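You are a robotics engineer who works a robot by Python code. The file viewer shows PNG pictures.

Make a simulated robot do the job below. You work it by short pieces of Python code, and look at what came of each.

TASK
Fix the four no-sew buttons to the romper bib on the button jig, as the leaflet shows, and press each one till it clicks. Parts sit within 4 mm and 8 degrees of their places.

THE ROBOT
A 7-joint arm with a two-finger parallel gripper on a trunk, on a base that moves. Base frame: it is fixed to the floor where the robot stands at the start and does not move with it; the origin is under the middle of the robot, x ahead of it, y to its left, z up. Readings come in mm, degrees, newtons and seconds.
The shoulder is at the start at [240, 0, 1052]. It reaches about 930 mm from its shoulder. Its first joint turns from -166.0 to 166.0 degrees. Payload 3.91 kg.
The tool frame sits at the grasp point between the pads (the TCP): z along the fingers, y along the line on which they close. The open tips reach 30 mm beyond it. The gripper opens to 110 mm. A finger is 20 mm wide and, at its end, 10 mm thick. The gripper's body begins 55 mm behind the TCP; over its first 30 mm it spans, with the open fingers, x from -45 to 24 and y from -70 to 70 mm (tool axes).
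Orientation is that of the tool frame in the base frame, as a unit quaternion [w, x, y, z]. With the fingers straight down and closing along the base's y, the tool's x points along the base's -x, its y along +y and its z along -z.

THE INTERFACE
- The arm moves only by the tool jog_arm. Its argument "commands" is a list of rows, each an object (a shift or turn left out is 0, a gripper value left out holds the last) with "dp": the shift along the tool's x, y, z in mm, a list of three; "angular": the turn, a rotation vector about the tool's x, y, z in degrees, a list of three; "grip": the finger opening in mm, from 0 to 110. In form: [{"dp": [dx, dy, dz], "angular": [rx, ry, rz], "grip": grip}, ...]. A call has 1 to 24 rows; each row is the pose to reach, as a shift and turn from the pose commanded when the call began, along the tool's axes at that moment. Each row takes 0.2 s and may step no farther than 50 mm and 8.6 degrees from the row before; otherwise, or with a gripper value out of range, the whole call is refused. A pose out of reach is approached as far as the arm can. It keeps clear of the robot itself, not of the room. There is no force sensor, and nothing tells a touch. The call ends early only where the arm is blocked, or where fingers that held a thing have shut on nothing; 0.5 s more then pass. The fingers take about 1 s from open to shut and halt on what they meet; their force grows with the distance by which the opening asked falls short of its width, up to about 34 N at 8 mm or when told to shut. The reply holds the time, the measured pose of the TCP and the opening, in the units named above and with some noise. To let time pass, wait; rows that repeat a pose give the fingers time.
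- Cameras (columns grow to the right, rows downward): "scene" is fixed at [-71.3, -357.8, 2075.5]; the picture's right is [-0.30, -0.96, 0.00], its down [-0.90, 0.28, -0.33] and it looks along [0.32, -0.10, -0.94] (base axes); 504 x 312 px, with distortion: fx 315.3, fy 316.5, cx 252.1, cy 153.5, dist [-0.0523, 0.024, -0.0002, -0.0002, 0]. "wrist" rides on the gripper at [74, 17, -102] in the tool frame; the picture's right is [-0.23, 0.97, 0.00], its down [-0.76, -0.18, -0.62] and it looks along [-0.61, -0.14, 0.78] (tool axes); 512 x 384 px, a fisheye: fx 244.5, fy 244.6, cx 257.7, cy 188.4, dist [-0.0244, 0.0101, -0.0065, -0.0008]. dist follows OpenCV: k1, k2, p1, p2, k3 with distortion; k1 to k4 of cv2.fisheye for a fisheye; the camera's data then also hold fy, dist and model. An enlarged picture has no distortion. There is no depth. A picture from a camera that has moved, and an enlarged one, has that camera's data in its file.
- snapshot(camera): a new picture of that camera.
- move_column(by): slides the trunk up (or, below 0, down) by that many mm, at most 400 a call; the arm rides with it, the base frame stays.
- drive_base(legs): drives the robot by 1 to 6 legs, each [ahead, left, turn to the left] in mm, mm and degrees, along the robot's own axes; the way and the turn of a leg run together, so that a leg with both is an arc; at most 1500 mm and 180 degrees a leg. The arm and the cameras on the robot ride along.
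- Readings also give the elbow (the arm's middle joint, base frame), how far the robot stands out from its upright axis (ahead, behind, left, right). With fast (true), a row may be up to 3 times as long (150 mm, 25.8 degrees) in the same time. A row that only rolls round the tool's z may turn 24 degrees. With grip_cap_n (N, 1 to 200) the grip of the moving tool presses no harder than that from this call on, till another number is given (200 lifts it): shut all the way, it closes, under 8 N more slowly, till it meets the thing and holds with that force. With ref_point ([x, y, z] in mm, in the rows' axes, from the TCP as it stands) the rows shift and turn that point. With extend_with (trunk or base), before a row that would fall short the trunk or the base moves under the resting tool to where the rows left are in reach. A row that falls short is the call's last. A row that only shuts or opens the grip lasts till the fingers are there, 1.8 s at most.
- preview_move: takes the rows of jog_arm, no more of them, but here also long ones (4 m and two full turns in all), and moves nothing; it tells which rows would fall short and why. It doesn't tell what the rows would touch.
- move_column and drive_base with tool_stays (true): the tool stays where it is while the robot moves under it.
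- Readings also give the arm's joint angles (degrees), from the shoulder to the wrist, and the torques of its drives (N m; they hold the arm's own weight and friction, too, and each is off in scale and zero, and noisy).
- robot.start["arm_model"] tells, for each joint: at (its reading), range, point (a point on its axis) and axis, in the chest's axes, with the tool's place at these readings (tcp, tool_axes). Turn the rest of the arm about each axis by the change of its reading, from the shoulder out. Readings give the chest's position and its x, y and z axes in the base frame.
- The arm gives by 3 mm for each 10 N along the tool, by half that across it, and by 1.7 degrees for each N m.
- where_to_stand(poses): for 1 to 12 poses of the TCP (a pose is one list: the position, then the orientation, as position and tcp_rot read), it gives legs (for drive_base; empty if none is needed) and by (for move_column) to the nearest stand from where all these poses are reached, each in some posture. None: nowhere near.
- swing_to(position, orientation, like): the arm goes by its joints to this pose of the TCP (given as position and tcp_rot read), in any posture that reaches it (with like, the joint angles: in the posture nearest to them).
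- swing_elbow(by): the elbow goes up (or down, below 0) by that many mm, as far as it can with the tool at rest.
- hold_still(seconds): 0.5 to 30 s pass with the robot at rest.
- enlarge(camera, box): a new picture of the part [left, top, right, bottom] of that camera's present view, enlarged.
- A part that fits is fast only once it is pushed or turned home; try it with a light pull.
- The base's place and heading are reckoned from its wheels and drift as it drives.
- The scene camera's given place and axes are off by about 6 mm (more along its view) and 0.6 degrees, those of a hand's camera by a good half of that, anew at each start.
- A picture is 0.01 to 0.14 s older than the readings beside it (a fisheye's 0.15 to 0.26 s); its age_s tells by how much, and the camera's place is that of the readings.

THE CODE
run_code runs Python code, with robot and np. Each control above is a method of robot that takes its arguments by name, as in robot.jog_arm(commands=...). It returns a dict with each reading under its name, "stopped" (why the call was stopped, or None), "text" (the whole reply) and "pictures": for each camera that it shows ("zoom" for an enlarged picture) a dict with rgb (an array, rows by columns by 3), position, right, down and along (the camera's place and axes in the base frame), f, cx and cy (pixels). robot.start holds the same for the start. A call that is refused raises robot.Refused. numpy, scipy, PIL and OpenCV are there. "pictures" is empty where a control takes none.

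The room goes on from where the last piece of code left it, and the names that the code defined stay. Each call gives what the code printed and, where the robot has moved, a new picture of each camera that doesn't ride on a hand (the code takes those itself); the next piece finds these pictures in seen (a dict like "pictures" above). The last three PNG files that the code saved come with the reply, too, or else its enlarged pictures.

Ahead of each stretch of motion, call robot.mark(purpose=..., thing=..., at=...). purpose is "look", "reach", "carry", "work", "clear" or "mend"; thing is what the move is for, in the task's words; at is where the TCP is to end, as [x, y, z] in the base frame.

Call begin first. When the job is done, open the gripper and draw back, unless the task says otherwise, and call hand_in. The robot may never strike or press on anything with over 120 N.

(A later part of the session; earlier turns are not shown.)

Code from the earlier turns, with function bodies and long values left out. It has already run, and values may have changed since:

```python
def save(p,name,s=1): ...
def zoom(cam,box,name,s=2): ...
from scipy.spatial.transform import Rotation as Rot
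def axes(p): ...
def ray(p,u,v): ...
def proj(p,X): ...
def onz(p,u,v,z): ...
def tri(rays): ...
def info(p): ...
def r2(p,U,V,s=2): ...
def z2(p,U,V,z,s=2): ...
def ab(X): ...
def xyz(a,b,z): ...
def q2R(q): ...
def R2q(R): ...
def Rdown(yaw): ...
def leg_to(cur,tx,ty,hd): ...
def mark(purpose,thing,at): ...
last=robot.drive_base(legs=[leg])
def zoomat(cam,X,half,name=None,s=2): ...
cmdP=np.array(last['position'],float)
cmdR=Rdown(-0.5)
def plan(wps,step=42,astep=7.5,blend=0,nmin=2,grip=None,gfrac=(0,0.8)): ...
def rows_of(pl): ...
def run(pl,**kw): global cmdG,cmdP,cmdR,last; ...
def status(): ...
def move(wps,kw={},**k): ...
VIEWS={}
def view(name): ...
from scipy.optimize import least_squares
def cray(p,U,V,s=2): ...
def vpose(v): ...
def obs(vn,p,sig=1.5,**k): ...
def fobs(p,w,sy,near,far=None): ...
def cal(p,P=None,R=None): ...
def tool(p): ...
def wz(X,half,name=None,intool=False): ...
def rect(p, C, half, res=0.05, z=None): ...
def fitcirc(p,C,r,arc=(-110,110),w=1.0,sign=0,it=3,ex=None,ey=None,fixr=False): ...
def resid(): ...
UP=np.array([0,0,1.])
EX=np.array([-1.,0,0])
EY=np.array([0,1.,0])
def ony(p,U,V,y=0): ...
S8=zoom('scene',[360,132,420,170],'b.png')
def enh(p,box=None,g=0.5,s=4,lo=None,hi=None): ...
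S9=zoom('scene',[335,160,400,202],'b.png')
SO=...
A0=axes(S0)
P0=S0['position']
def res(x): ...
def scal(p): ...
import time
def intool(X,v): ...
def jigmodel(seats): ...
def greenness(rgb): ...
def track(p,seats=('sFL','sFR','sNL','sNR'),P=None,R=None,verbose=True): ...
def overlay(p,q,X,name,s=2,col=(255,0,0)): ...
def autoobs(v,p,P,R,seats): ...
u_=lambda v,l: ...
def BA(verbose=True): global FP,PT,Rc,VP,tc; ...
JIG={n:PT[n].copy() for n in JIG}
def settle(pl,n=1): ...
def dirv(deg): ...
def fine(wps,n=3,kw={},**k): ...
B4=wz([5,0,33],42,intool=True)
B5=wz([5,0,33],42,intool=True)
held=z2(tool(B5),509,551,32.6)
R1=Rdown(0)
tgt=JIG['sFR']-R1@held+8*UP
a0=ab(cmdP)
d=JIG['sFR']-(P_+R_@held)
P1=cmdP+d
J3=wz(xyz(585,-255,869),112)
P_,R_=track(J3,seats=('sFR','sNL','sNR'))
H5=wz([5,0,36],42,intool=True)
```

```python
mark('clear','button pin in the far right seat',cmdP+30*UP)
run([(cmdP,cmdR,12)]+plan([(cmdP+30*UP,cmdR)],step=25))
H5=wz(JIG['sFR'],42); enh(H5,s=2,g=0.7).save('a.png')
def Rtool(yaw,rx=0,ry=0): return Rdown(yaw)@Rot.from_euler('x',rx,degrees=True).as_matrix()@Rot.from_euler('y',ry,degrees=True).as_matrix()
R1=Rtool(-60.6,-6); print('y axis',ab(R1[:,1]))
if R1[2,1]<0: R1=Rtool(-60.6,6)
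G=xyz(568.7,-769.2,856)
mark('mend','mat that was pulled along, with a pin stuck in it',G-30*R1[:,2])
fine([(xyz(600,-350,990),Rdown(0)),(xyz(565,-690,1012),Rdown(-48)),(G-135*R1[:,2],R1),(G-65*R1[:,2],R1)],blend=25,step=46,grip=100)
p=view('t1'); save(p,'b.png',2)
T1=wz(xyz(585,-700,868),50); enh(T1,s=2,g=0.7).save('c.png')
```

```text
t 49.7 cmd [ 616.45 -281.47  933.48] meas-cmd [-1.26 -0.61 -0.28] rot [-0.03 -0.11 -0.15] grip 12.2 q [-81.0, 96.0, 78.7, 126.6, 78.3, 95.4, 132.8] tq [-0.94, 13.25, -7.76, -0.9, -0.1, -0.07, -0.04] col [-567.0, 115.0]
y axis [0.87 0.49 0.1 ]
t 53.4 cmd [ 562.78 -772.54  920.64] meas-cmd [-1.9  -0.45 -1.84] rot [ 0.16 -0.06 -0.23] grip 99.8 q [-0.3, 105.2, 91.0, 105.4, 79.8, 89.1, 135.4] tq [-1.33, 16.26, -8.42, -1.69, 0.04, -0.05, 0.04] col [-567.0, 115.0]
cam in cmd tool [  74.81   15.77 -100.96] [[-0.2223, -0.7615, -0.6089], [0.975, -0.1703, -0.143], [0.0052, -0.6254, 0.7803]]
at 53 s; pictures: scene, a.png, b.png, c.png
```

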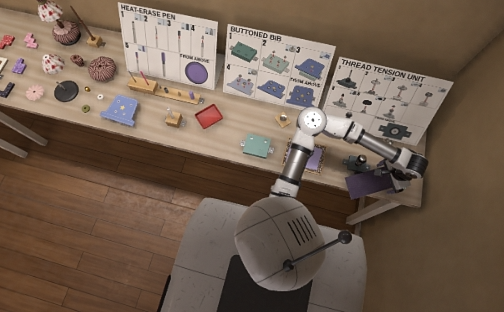

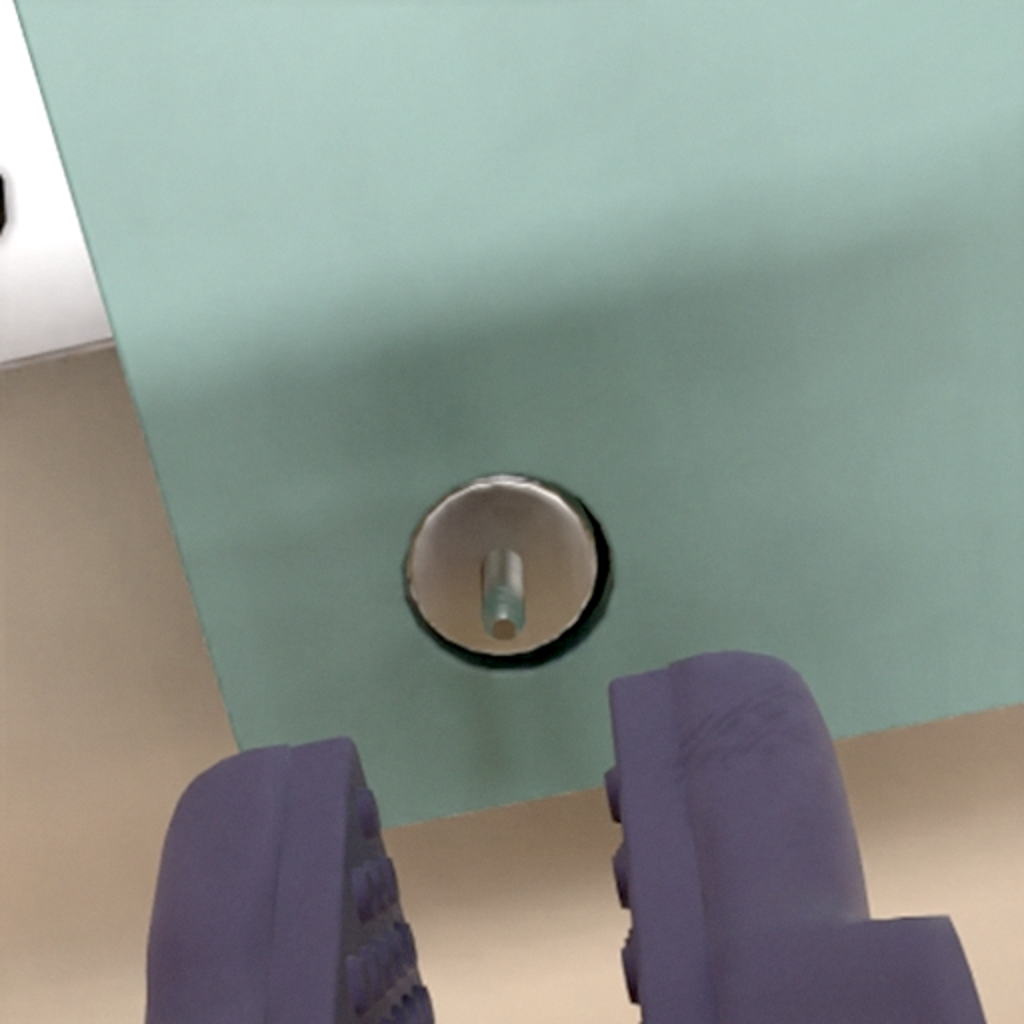

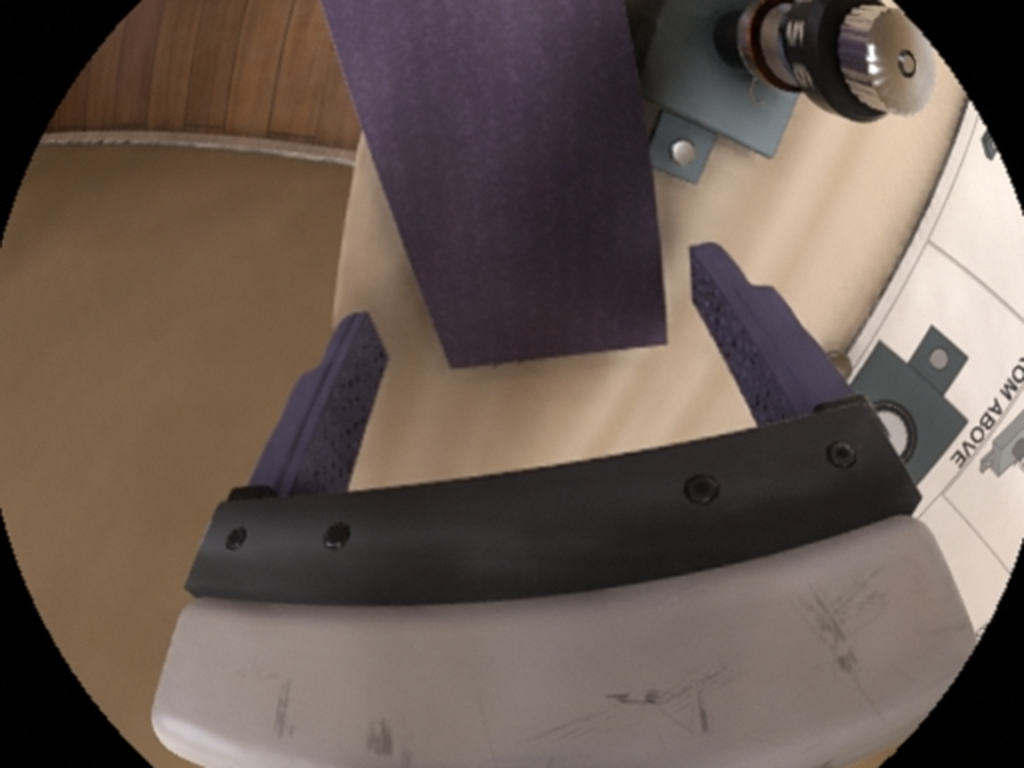

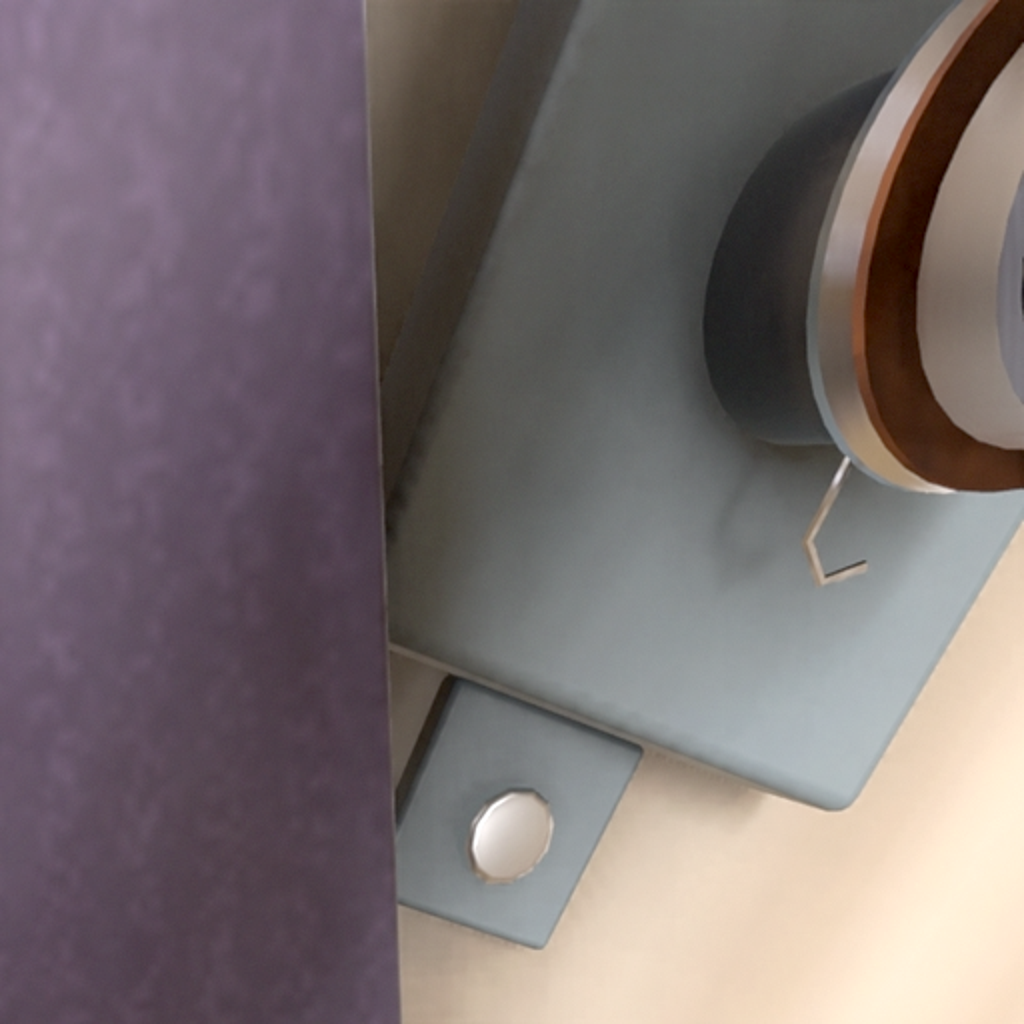

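```python
T2=wz(xyz(580,-800,862),70); enh(T2,s=2,g=0.7).save('a.png')
q=cal(T1)
for n,uv,z in [('front1',(583,0),868),('front2',(405,500),868),('right1',(392,643),868),('FR',(843,815),868),('flange FR',(543,951),854),('screw',(511,835),856)]: print(n,ab(z2(q,*uv,z)))
print(ab(tri([r2(q,511,835),r2(scal(S9),510,105)])[0]))
```

```text
front1 [ 577.85 -660.07  868.  ]
front2 [ 578.72 -691.71  868.  ]
right1 [ 582.58 -701.82  868.  ]
FR [ 636.26 -702.11  868.  ]
flange FR [ 619.65 -723.99  854.  ]
screw [ 608.41 -713.89  856.  ]
[ 610.57 -714.09  851.74]
at 53 s; pictures: a.png
```

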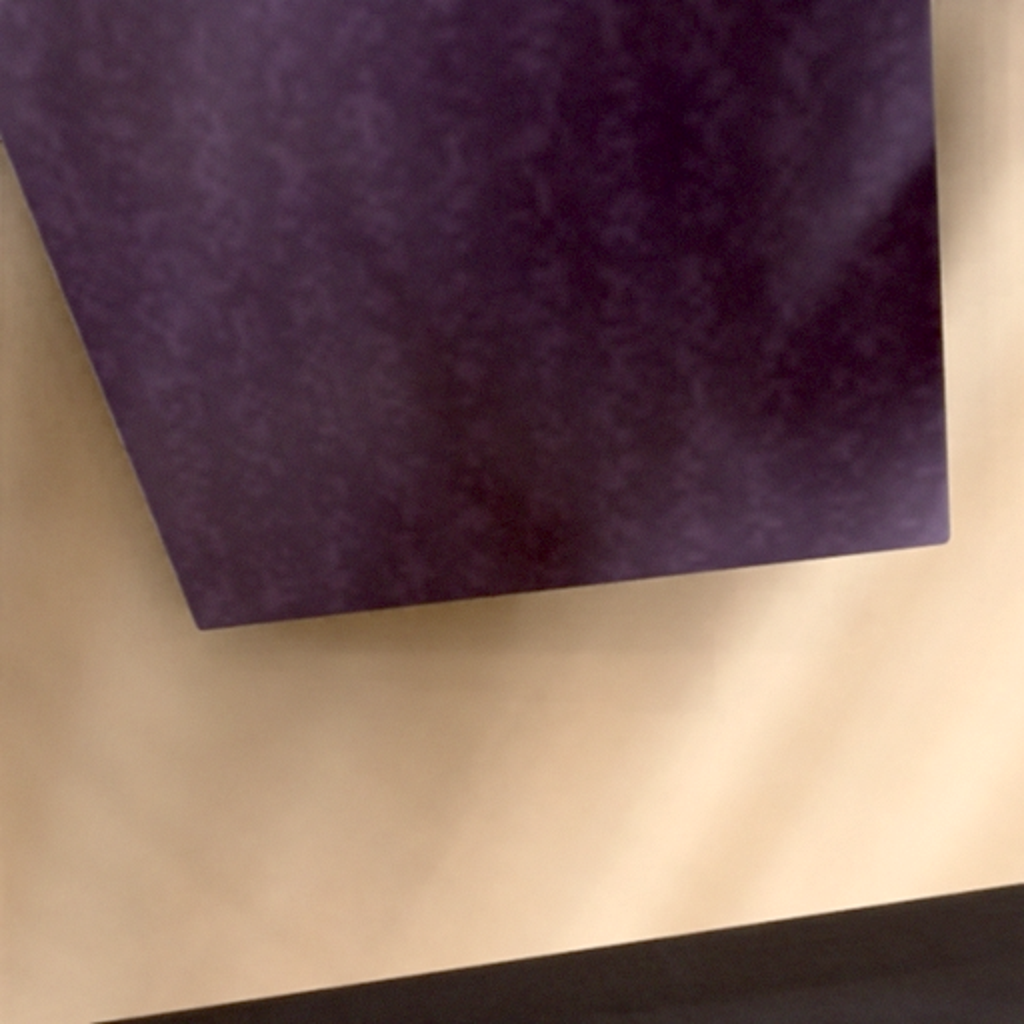

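```python
obs('t1',T2,m2NR=(200,629),m2FR=(948,542))
BA(False);resid()
q=cal(T2,*VP['t1'])
NR=PT['m2NR'];FR=PT['m2FR'];print(ab(NR),ab(FR),np.linalg.norm(NR-FR),intool(NR,'t1'),intool(FR,'t1'),ab(VP['t1'][0]-cmdP))
n2=z2(q,0,137,NR[2]); f2=z2(cal(T1,*VP['t1']),365,0,FR[2]); print(intool(n2,'t1'),intool(f2,'t1'))
for d in (ab(NR-n2),ab(FR-f2)): print(np.degrees(np.arctan2(d[1],d[0])))
SO+= [(S8,(477,285),'k1'),(S8,(444,382),'k2'),(S8,(532,159),'k3'),(S9,(795,85),'m2FR'),(S9,(898,402),'m2NR')]
def sres(x):
    A=Rot.from_rotvec(x[3:],degrees=True).as_matrix()@A0; r=[x[:3]/9,x[3:]/.7]
    for p,uv,n in SO:
        c=A.T@(PT[n]-P0-x[:3]); d=cray(p,*uv); r.append((c[:2]/c[2]-d[:2]/d[2])/0.0005)
    return np.concatenate(r)
s=least_squares(sres,np.zeros(6)); SX=s.x; print(SX,abs(s.fun).max())
FLm=z2(scal(S9),160,259,872.3);NLm=z2(scal(S9),260,582,853.7);pinm=z2(scal(S9),262,358,865.5);print(ab(FLm),ab(NLm),ab(pinm),np.linalg.norm(FLm-FR))
```

```text
cost 46.70109292748728 169 mount [  74.27   13.24 -100.09] [ 0.25 -0.12  0.2 ] sd [0.3  0.24 0.48 0.08 0.09 0.06] finger [-0.29  0.03 -0.01]
b1 k3 [-0.4   2.12]
[ 550.41 -825.76  855.43] [ 626.64 -783.2   872.9 ] 89.04077872379735 [-40.99 -42.01  60.21] [-41.68  46.61  51.57] [-1.58  0.16 -1.16]
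[ 23.08 -42.11  60.11] [92.86 47.03 51.42]
-60.28448978920507
-60.55999950754768
[ 3.45 -2.61  4.27 -0.15 -0.18  0.03] 1.277676205786088
[ 536.25 -622.98  872.3 ] [ 460.56 -666.24  853.7 ] [ 517.91 -655.17  865.5 ] 183.9585224386525
at 53 s; pictures: none, as the robot has not moved
```

```python
fine([(cmdP+cmdR@np.array([0,2.4,8]),cmdR),(cmdP+cmdR@np.array([0,2.4,34.3]),cmdR)],step=12,grip=96.5)
p=view('t2'); save(p,'a.png',2)
T3=wz([5,-46,30],40,intool=True); enh(T3,s=2,g=0.7).save('b.png')
T4=wz([5,46,26],40,intool=True); enh(T4,s=2,g=0.7).save('c.png')
```

```text
t 55.1 cmd [ 567.98 -769.6   886.78] meas-cmd [-1.73 -0.47 -1.08] rot [ 0.16 -0.06 -0.23] grip 96.6 q [-0.5, 102.8, 94.0, 105.9, 82.9, 86.7, 135.3] tq [-1.1, 15.96, -8.55, -1.2, 0.16, 0.0, -0.07] col [-567.0, 115.0]
cam in cmd tool [  75.08   15.09 -101.9 ] [[-0.2211, -0.7615, -0.6094], [0.9752, -0.1697, -0.1418], [0.0046, -0.6256, 0.7801]]
at 55 s; pictures: scene, a.png, b.png, c.png
```

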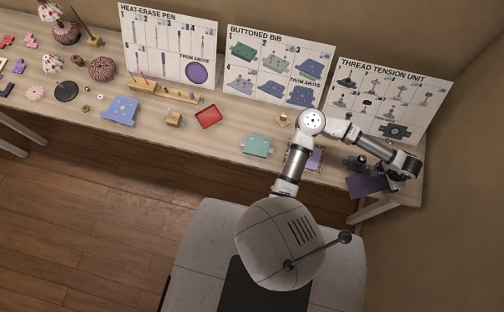

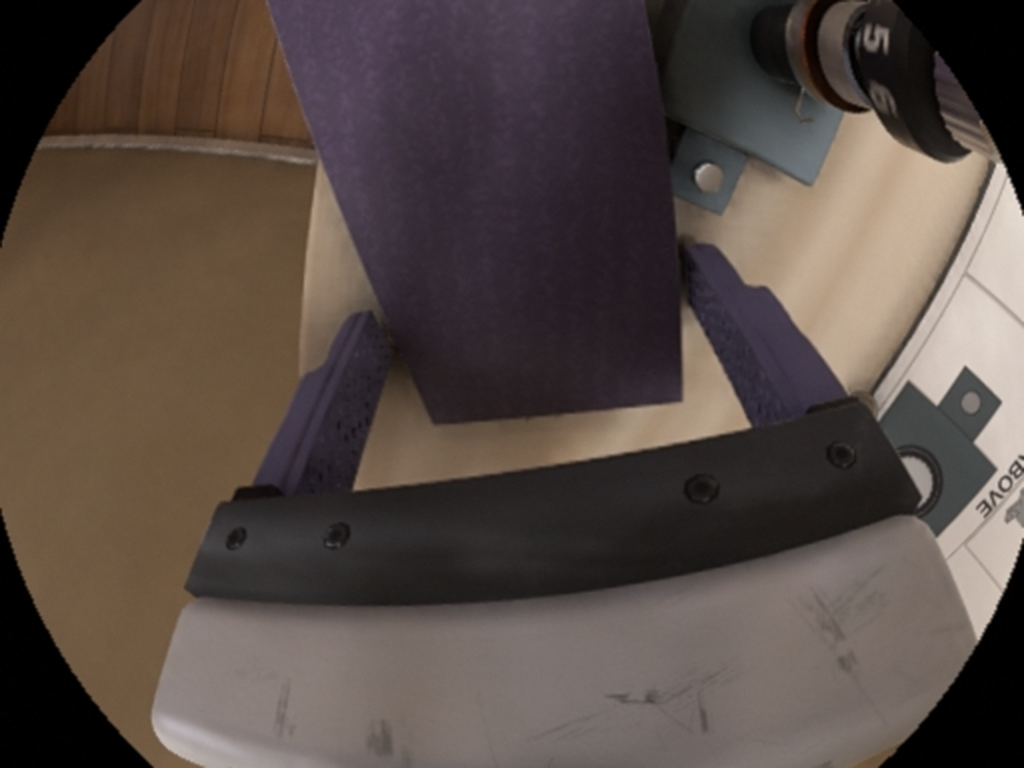

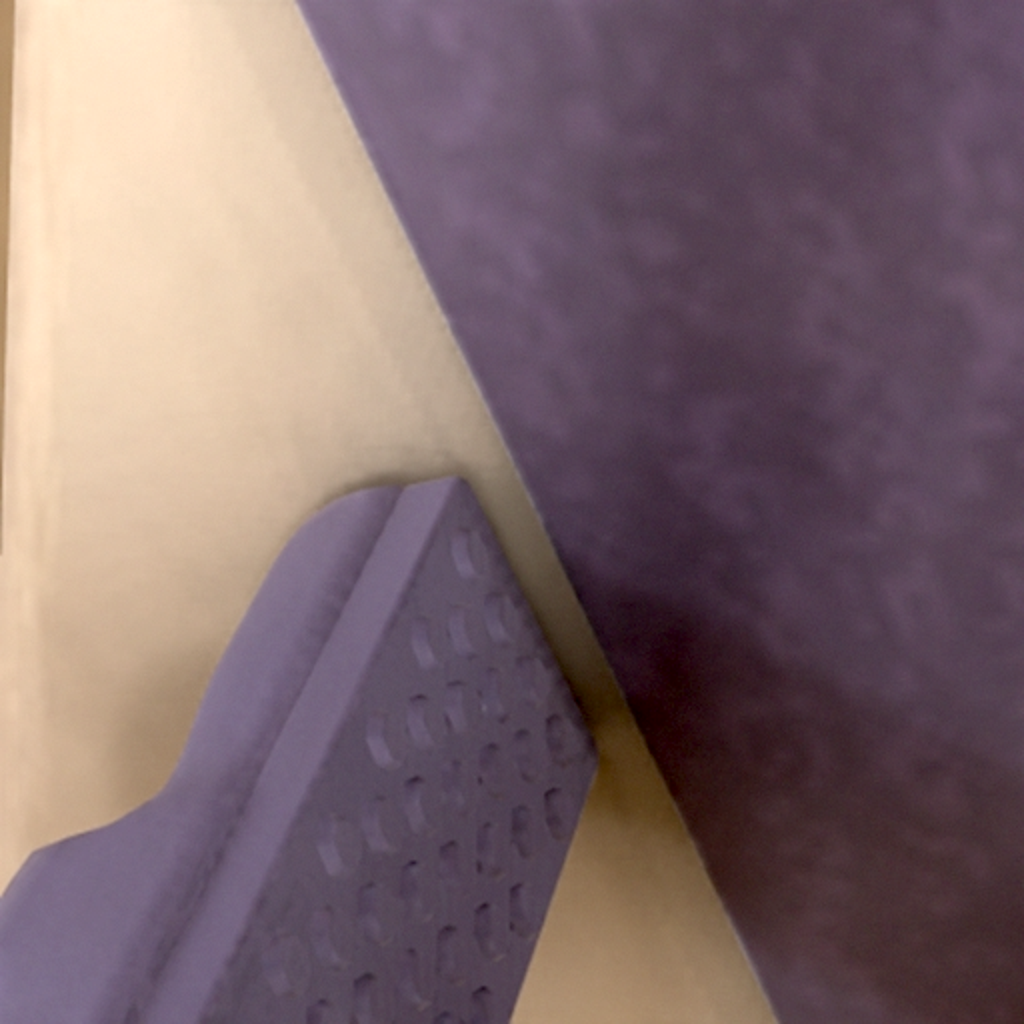

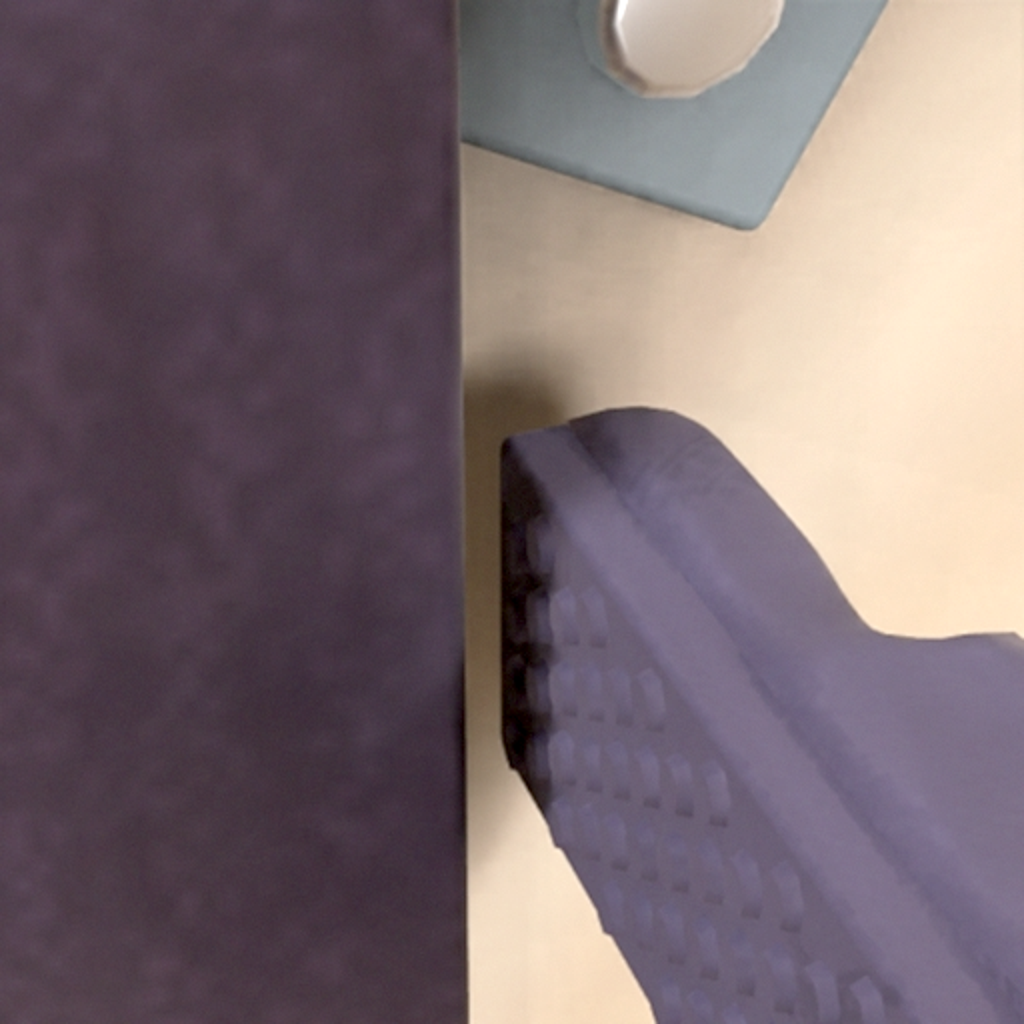

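```python
run(settle([(cmdP,cmdR,87.3)],1))
p=view('t3'); save(p,'a.png',2)
T3=wz([5,-46,30],40,intool=True); enh(T3,s=2,g=0.7).save('b.png')
```

```text
t 56.1 cmd [ 567.98 -769.6   886.78] meas-cmd [-1.65 -0.42 -0.98] rot [ 0.16 -0.06 -0.23] grip 89.5 q [-0.5, 102.8, 94.0, 105.9, 82.9, 86.7, 135.3] tq [-0.9, 15.94, -8.33, -1.0, 0.13, -0.11, -0.04] col [-567.0, 115.0]
cam in cmd tool [  75.08   15.1  -102.  ] [[-0.2212, -0.7615, -0.6092], [0.9752, -0.1701, -0.1415], [0.0041, -0.6255, 0.7802]]
at 56 s; pictures: scene, a.png, b.png
```

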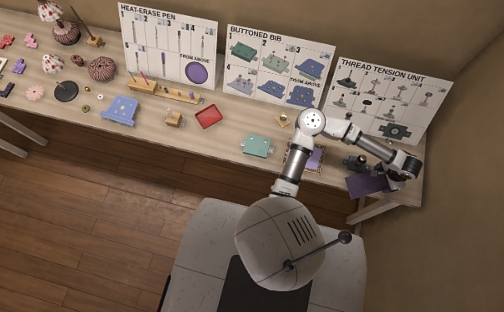

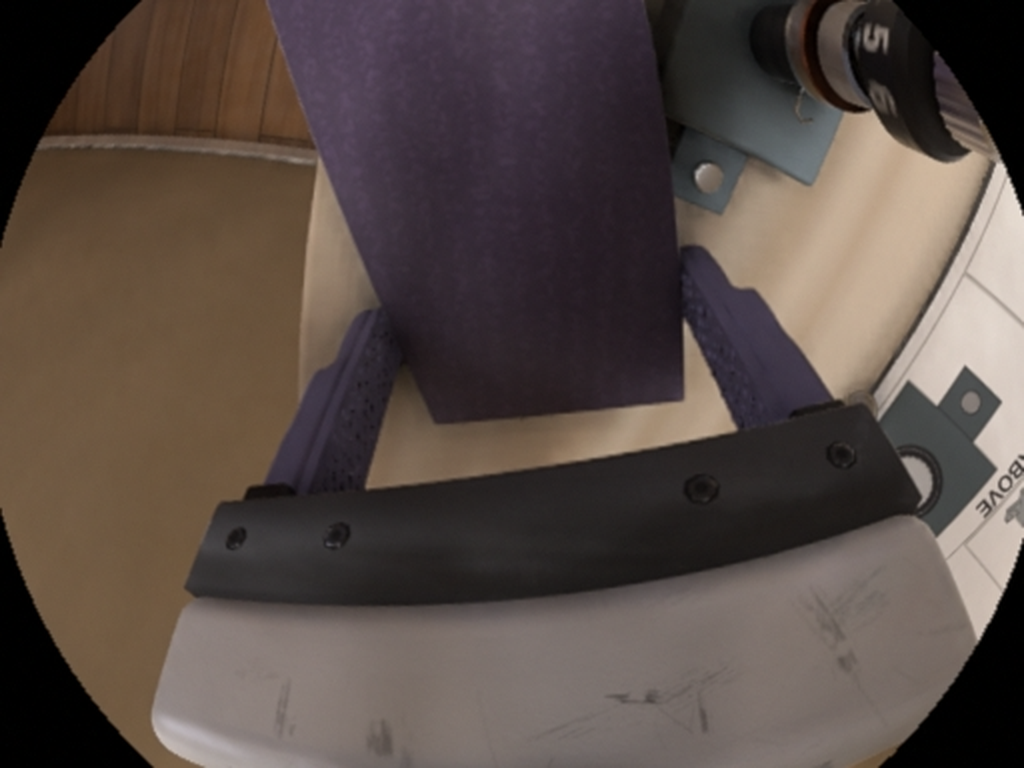

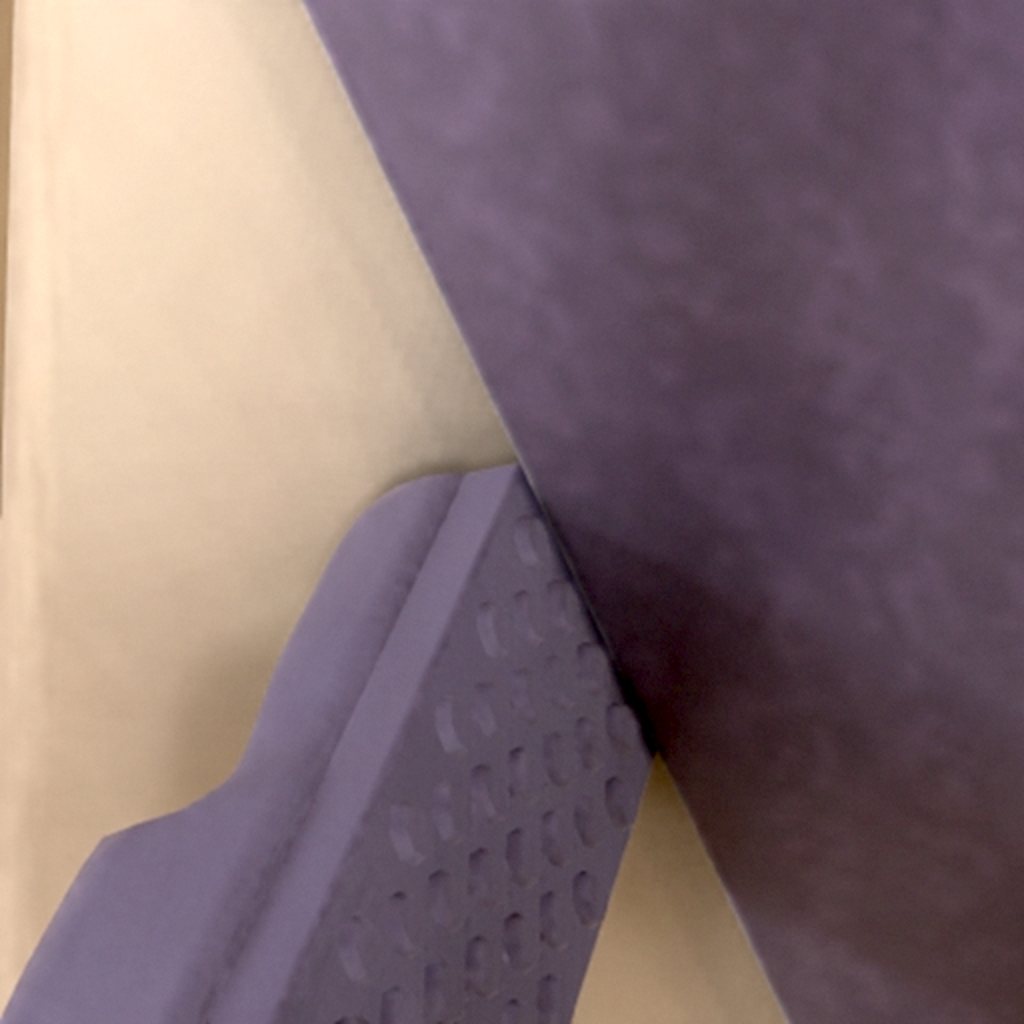

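```python
Rz=lambda d: Rot.from_euler('z',d,degrees=True).as_matrix()
FLn=xyz(580.3,-684.1,872.3); dR=Rz(-5.5)
P1=FLn+dR@(cmdP-FLm); R1=dR@cmdR; pin2=FLn+dR@(pinm-FLm); print(ab(P1),ab(pin2))
fine([(cmdP+2.5*UP,cmdR),(P1+2.5*UP,R1),(P1+0.8*UP,R1)],step=12,blend=3,n=2)
p=view('t4'); save(p,'a.png',2)
zoom('scene',[335,140,425,200],'b.png');
```

```text
[ 597.83 -833.09  886.78] [ 558.96 -714.38  865.5 ]
t 58.4 cmd [ 597.83 -833.09  887.58] meas-cmd [-1.97 -0.43 -1.48] rot [ 0.07 -0.01 -0.21] grip 89.5 q [8.9, 101.2, 95.5, 90.6, 83.9, 87.7, 146.8] tq [-0.6, 18.65, -8.17, -0.02, 0.1, -0.13, -0.1] col [-567.0, 115.0]
cam in cmd tool [  74.69   13.98 -101.81] [[-0.2252, -0.7623, -0.6068], [0.9743, -0.1762, -0.1402], [-0.0001, -0.6228, 0.7824]]
at 60 s; pictures: scene, a.png, b.png
```

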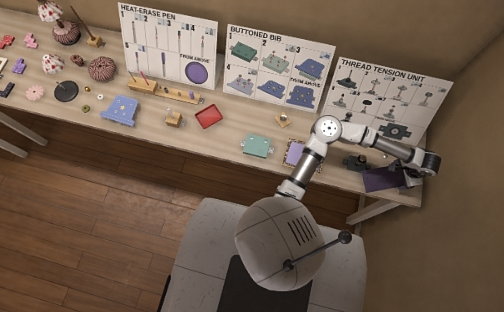

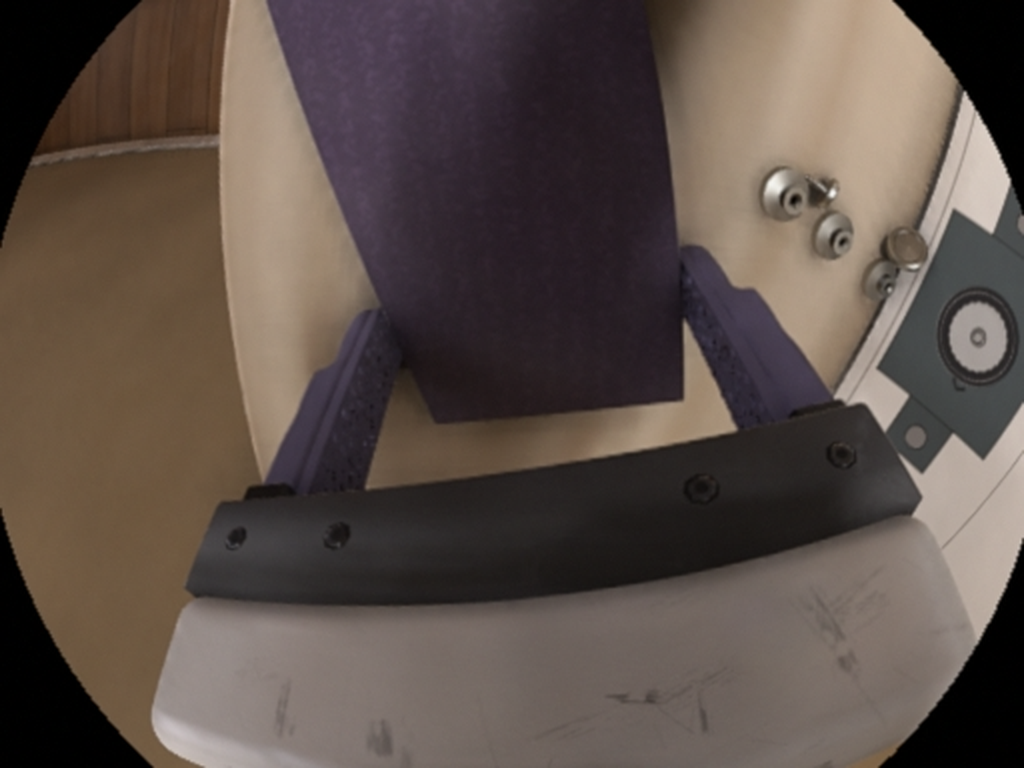

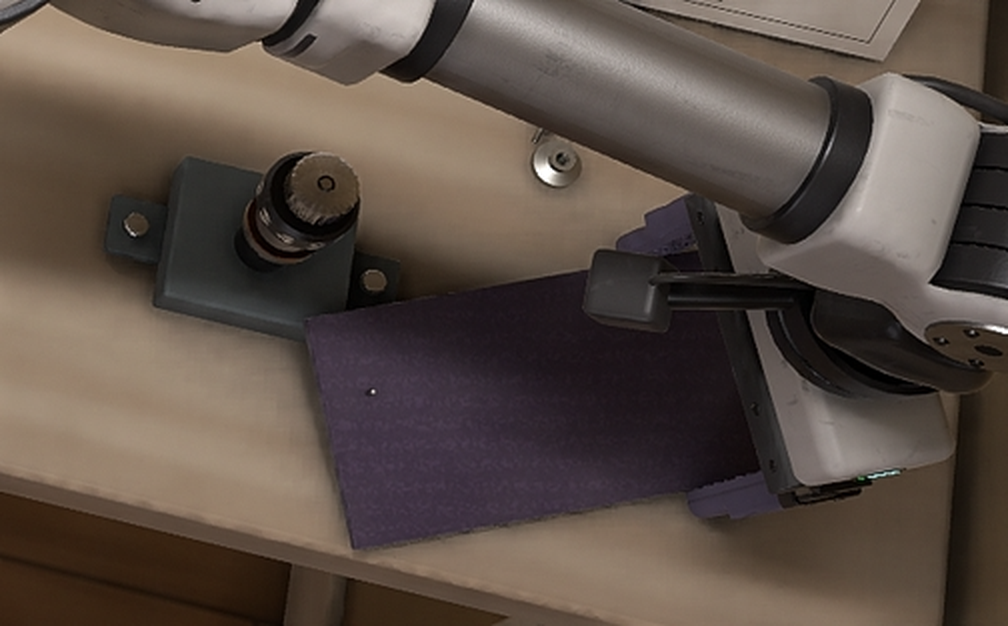

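```python
run([(cmdP-0.6*UP,cmdR,None),(cmdP-0.6*UP,cmdR,99)])
sg=1 if Rtool(-66,6)[2,1]>0 else -1
R1=Rtool(-66,12*sg); tip2=pin2-5.7*R1[:,2]
P1=tip2-R1@np.array([4,3.5,30+16])
pl=plan([(cmdP-38*cmdR[:,2],cmdR),(P1-6*R1[:,2],R1),(P1,R1)],step=22,blend=8,grip=3,gfrac=(0.35,1))
run(settle(pl,3))
p=view('t5'); save(p,'a.png',2)
T5=wz([5,0,36],42,intool=True); enh(T5,s=2,g=0.7).save('b.png')
```

```text
t 63.8 cmd [ 597.83 -833.09  886.98] meas-cmd [-2.57 -0.21 -1.38] rot [ 0.07 -0.01 -0.21] grip 98.4 q [8.9, 101.2, 95.5, 90.7, 83.9, 87.6, 146.8] tq [-1.41, 17.38, -7.8, -0.42, 0.12, -0.11, -0.04] col [-567.0, 115.0]
t 66.8 cmd [ 547.64 -723.8   915.34] meas-cmd [0.49 0.16 0.16] rot [ 0.04 -0.14  0.07] grip 2.2 q [-5.8, 107.9, 91.0, 116.6, 83.0, 89.4, 135.5] tq [-0.27, 14.06, -7.86, -1.69, 0.14, 0.05, -0.09] col [-567.0, 115.0]
cam in cmd tool [  73.97   16.49 -100.52] [[-0.2278, -0.7597, -0.6091], [0.9737, -0.1769, -0.1434], [0.0012, -0.6258, 0.78]]
at 67 s; pictures: scene, a.png, b.png
```

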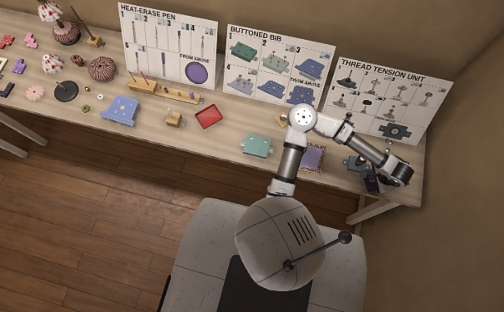

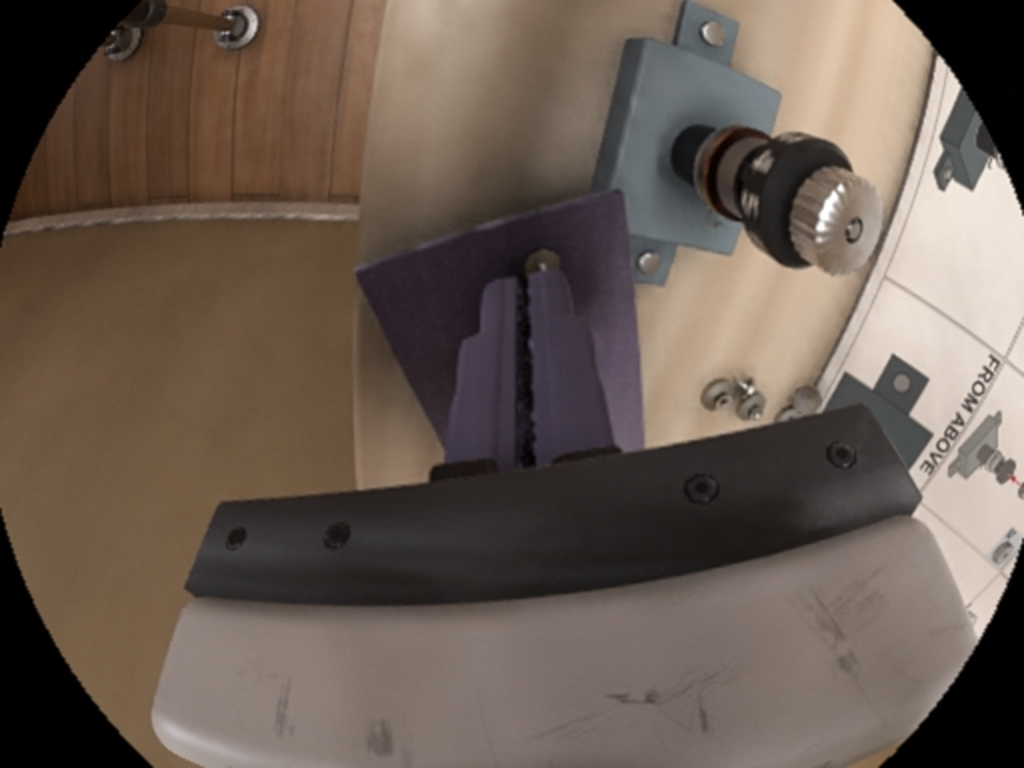

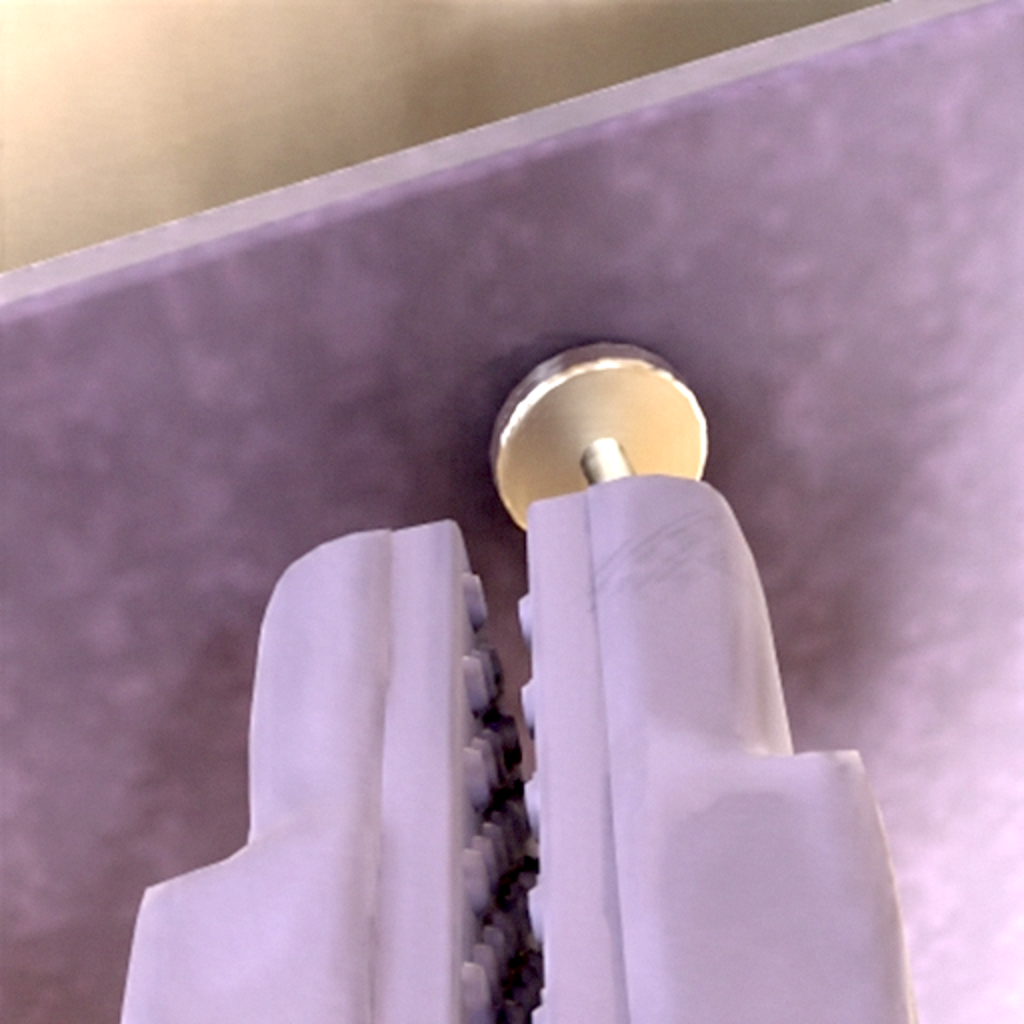

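```python
time.sleep(1.5)
T6=wz([5,0,36],42,intool=True); enh(T6,s=2,g=0.7).save('a.png')
T7=wz([0,0,50],95,intool=True); enh(T7,s=2,g=0.7).save('b.png')
S10=zoom('scene',[345,155,405,195],'c.png');
```

```text
at 67 s; pictures: a.png, b.png, c.png
```

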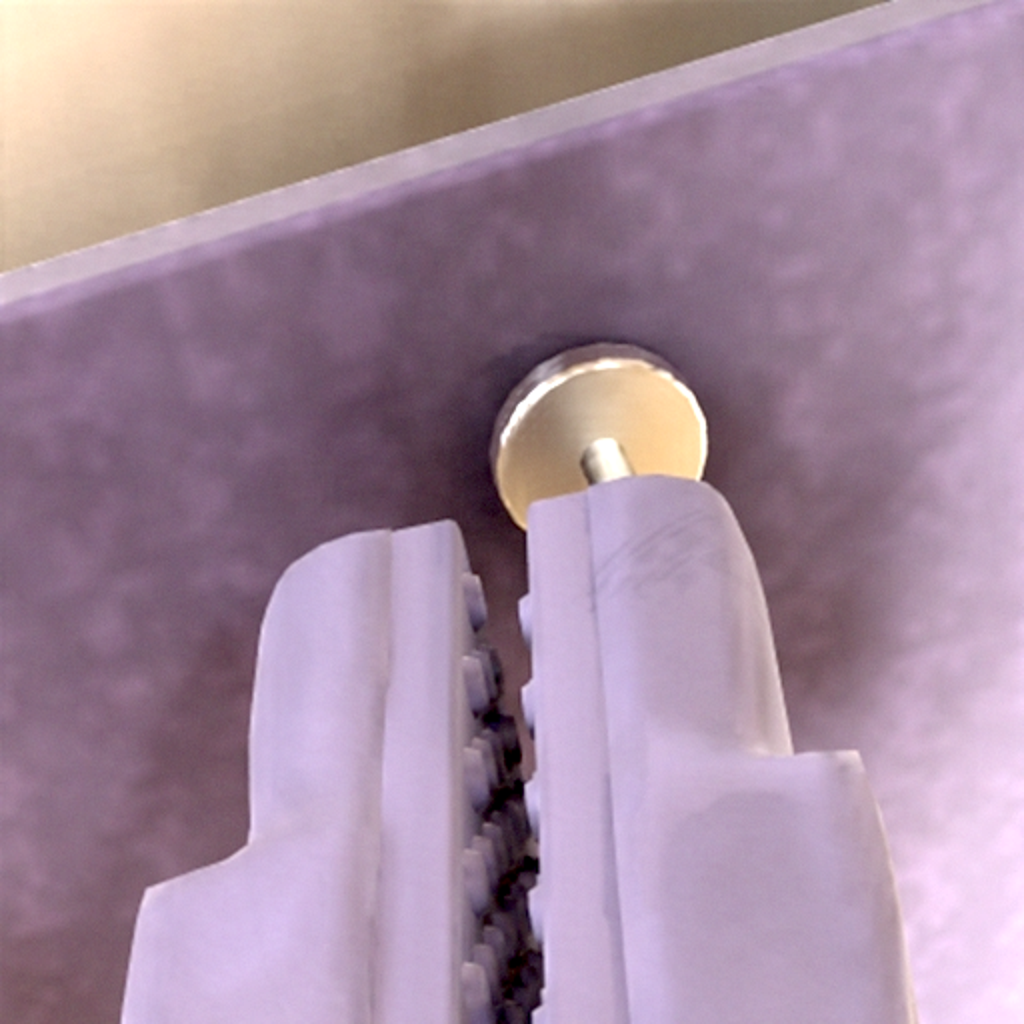

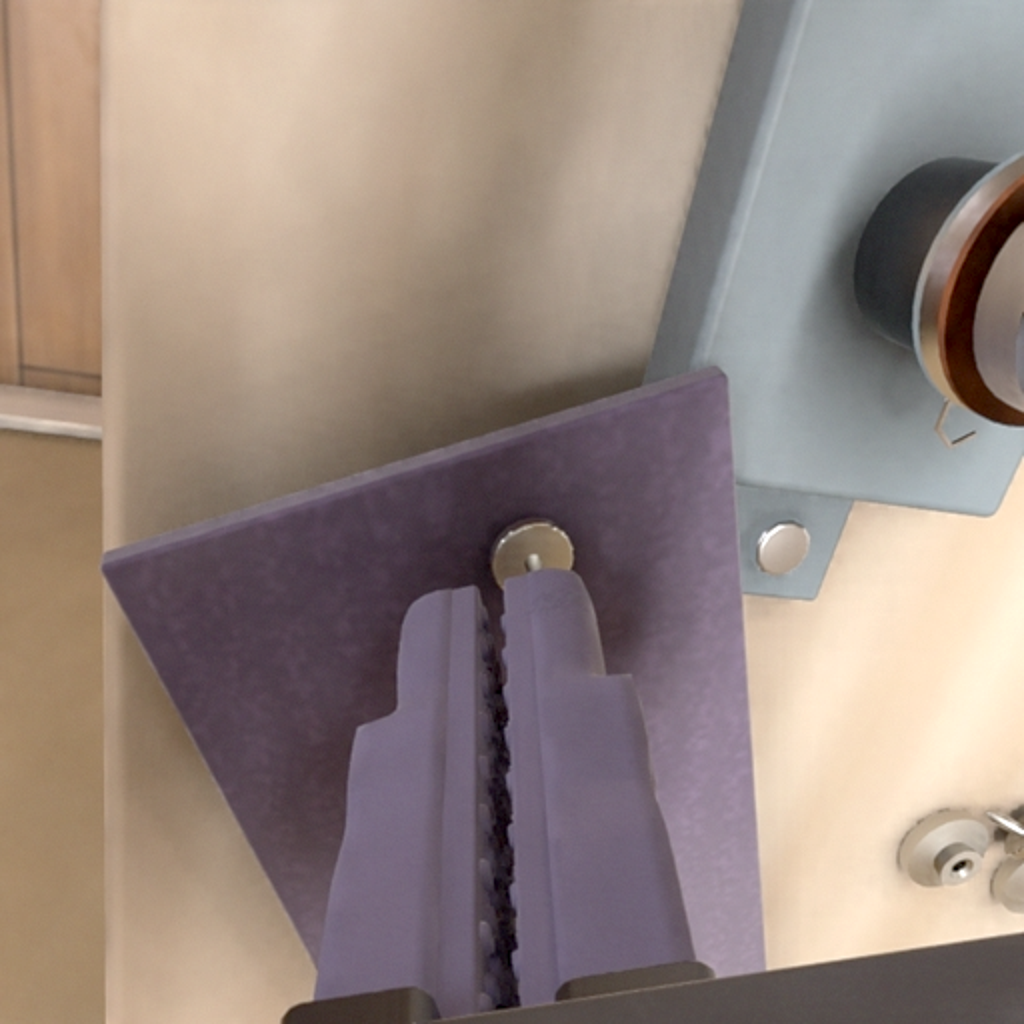

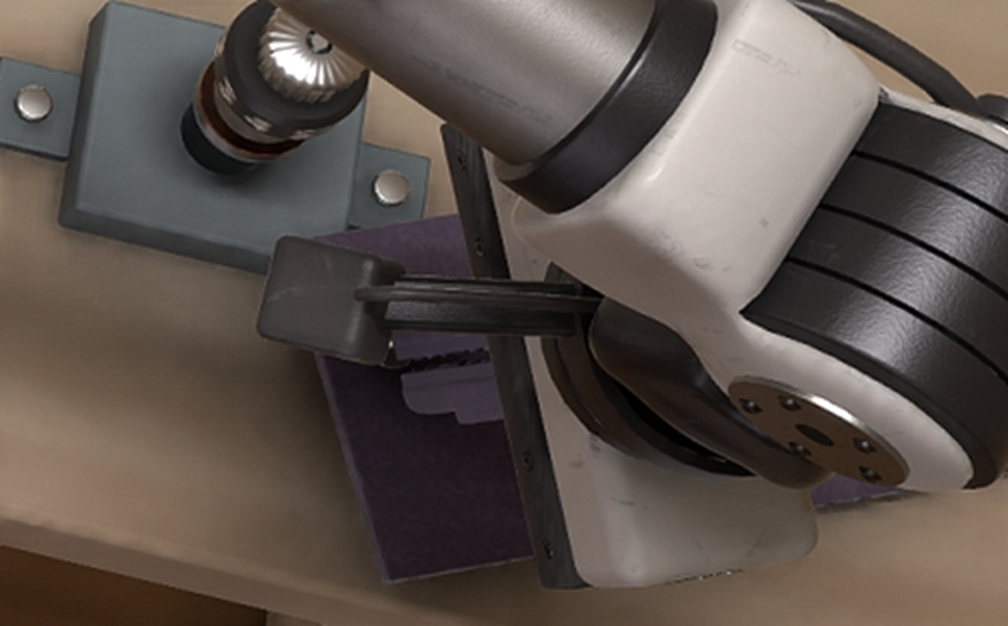

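```python
q=cal(T7)
for z in (870,873,876):
    a=z2(q,102,569,z);b=z2(q,727,376,z); print(ab(a),ab(b),np.linalg.norm(a-b),ab(z2(cal(T6),602,457,z+0.3)))
print('knob',ab(tri([r2(cal(VIEWS['t5']['pic']),854,230),r2(scal(S8),58,420)])[0]))
nrm=np.cos(np.radians(6.2))*UP+np.sin(np.radians(6.2))*dirv(-66)
c=z2(cal(T6),602,457,873.6); print((proj(cal(T6),[c,c+3*nrm,c+9*nrm])+.5)*2-.5)
e1=dirv(24);e2=np.cross(e1,nrm); e2*=np.sign(e2@dirv(-66))
print(fitcirc(cal(T6),c,6,arc=(70,290),ex=e2,ey=e1,sign=-1,w=.7)[1:])
```

```text
[ 498.96 -722.08  870.  ] [ 581.76 -685.54  870.  ] 90.50273558578306 [ 559.69 -714.94  870.3 ]
[ 499.19 -720.78  873.  ] [ 580.28 -684.99  873.  ] 88.63315946278905 [ 558.67 -713.78  873.3 ]
[ 499.43 -719.47  876.  ] [ 578.81 -684.44  876.  ] 86.76358333979506 [ 557.66 -712.62  876.3 ]
knob [ 609.62 -666.36  939.36]
[[602.   457.  ]
 [616.31 483.75]
 [646.17 539.6 ]]
(np.float64(6.032569202715992), 0.04156852710963754)
at 67 s; pictures: none, as the robot has not moved
```

```python
c=z2(cal(T6),602,457,871.1)
R1=Rtool(-66,0,5.4)
if (-R1[:,2])@dirv(-66)<0: R1=Rtool(-66,0,-5.4)
off=vpose(dict(rd=last,pic=T6))[0]-cmdP; print(ab(off))
P1=c-R1@np.array([4.5,0,33.8])-0.5*off
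mark('reach','third button pin, now free on the mat',P1)
fine([(P1-15*R1[:,2],R1),(P1,R1)],step=7,astep=5,grip=12)
T8=wz([5,0,33],42,intool=True); enh(T8,s=2,g=0.7).save('a.png')
T9=wz([5,-10,35],105,intool=True); enh(T9,s=2,g=0.7).save('b.png')
for z in (32,34,36): print(fitcirc(tool(T8),[4.5-(z-34)*.5,0,z],6,sign=-1,ex=EX,ey=EY,w=1.6,it=4,arc=(-100,70)))
```

```text
[ 0.01 -0.16 -0.63]
t 68.9 cmd [ 562.54 -721.55  904.64] meas-cmd [ 0.18 -0.48 -1.04] rot [ 0.18 -0.05 -0.1 ] grip 12.5 q [-7.8, 102.2, 90.2, 109.1, 75.3, 90.2, 144.8] tq [-0.98, 15.54, -8.7, -0.68, -0.06, -0.03, -0.12] col [-567.0, 115.0]
(array([ 5.7 , -0.04, 32.  ]), np.float64(6.017394634585575), 0.03889184716240779)
(array([ 4.67, -0.24, 34.  ]), np.float64(6.107781356452565), 0.03948504717866408)
(array([ 3.63, -0.44, 36.  ]), np.float64(6.197789928366533), 0.039044281670263636)
at 69 s; pictures: scene, a.png, b.png
```

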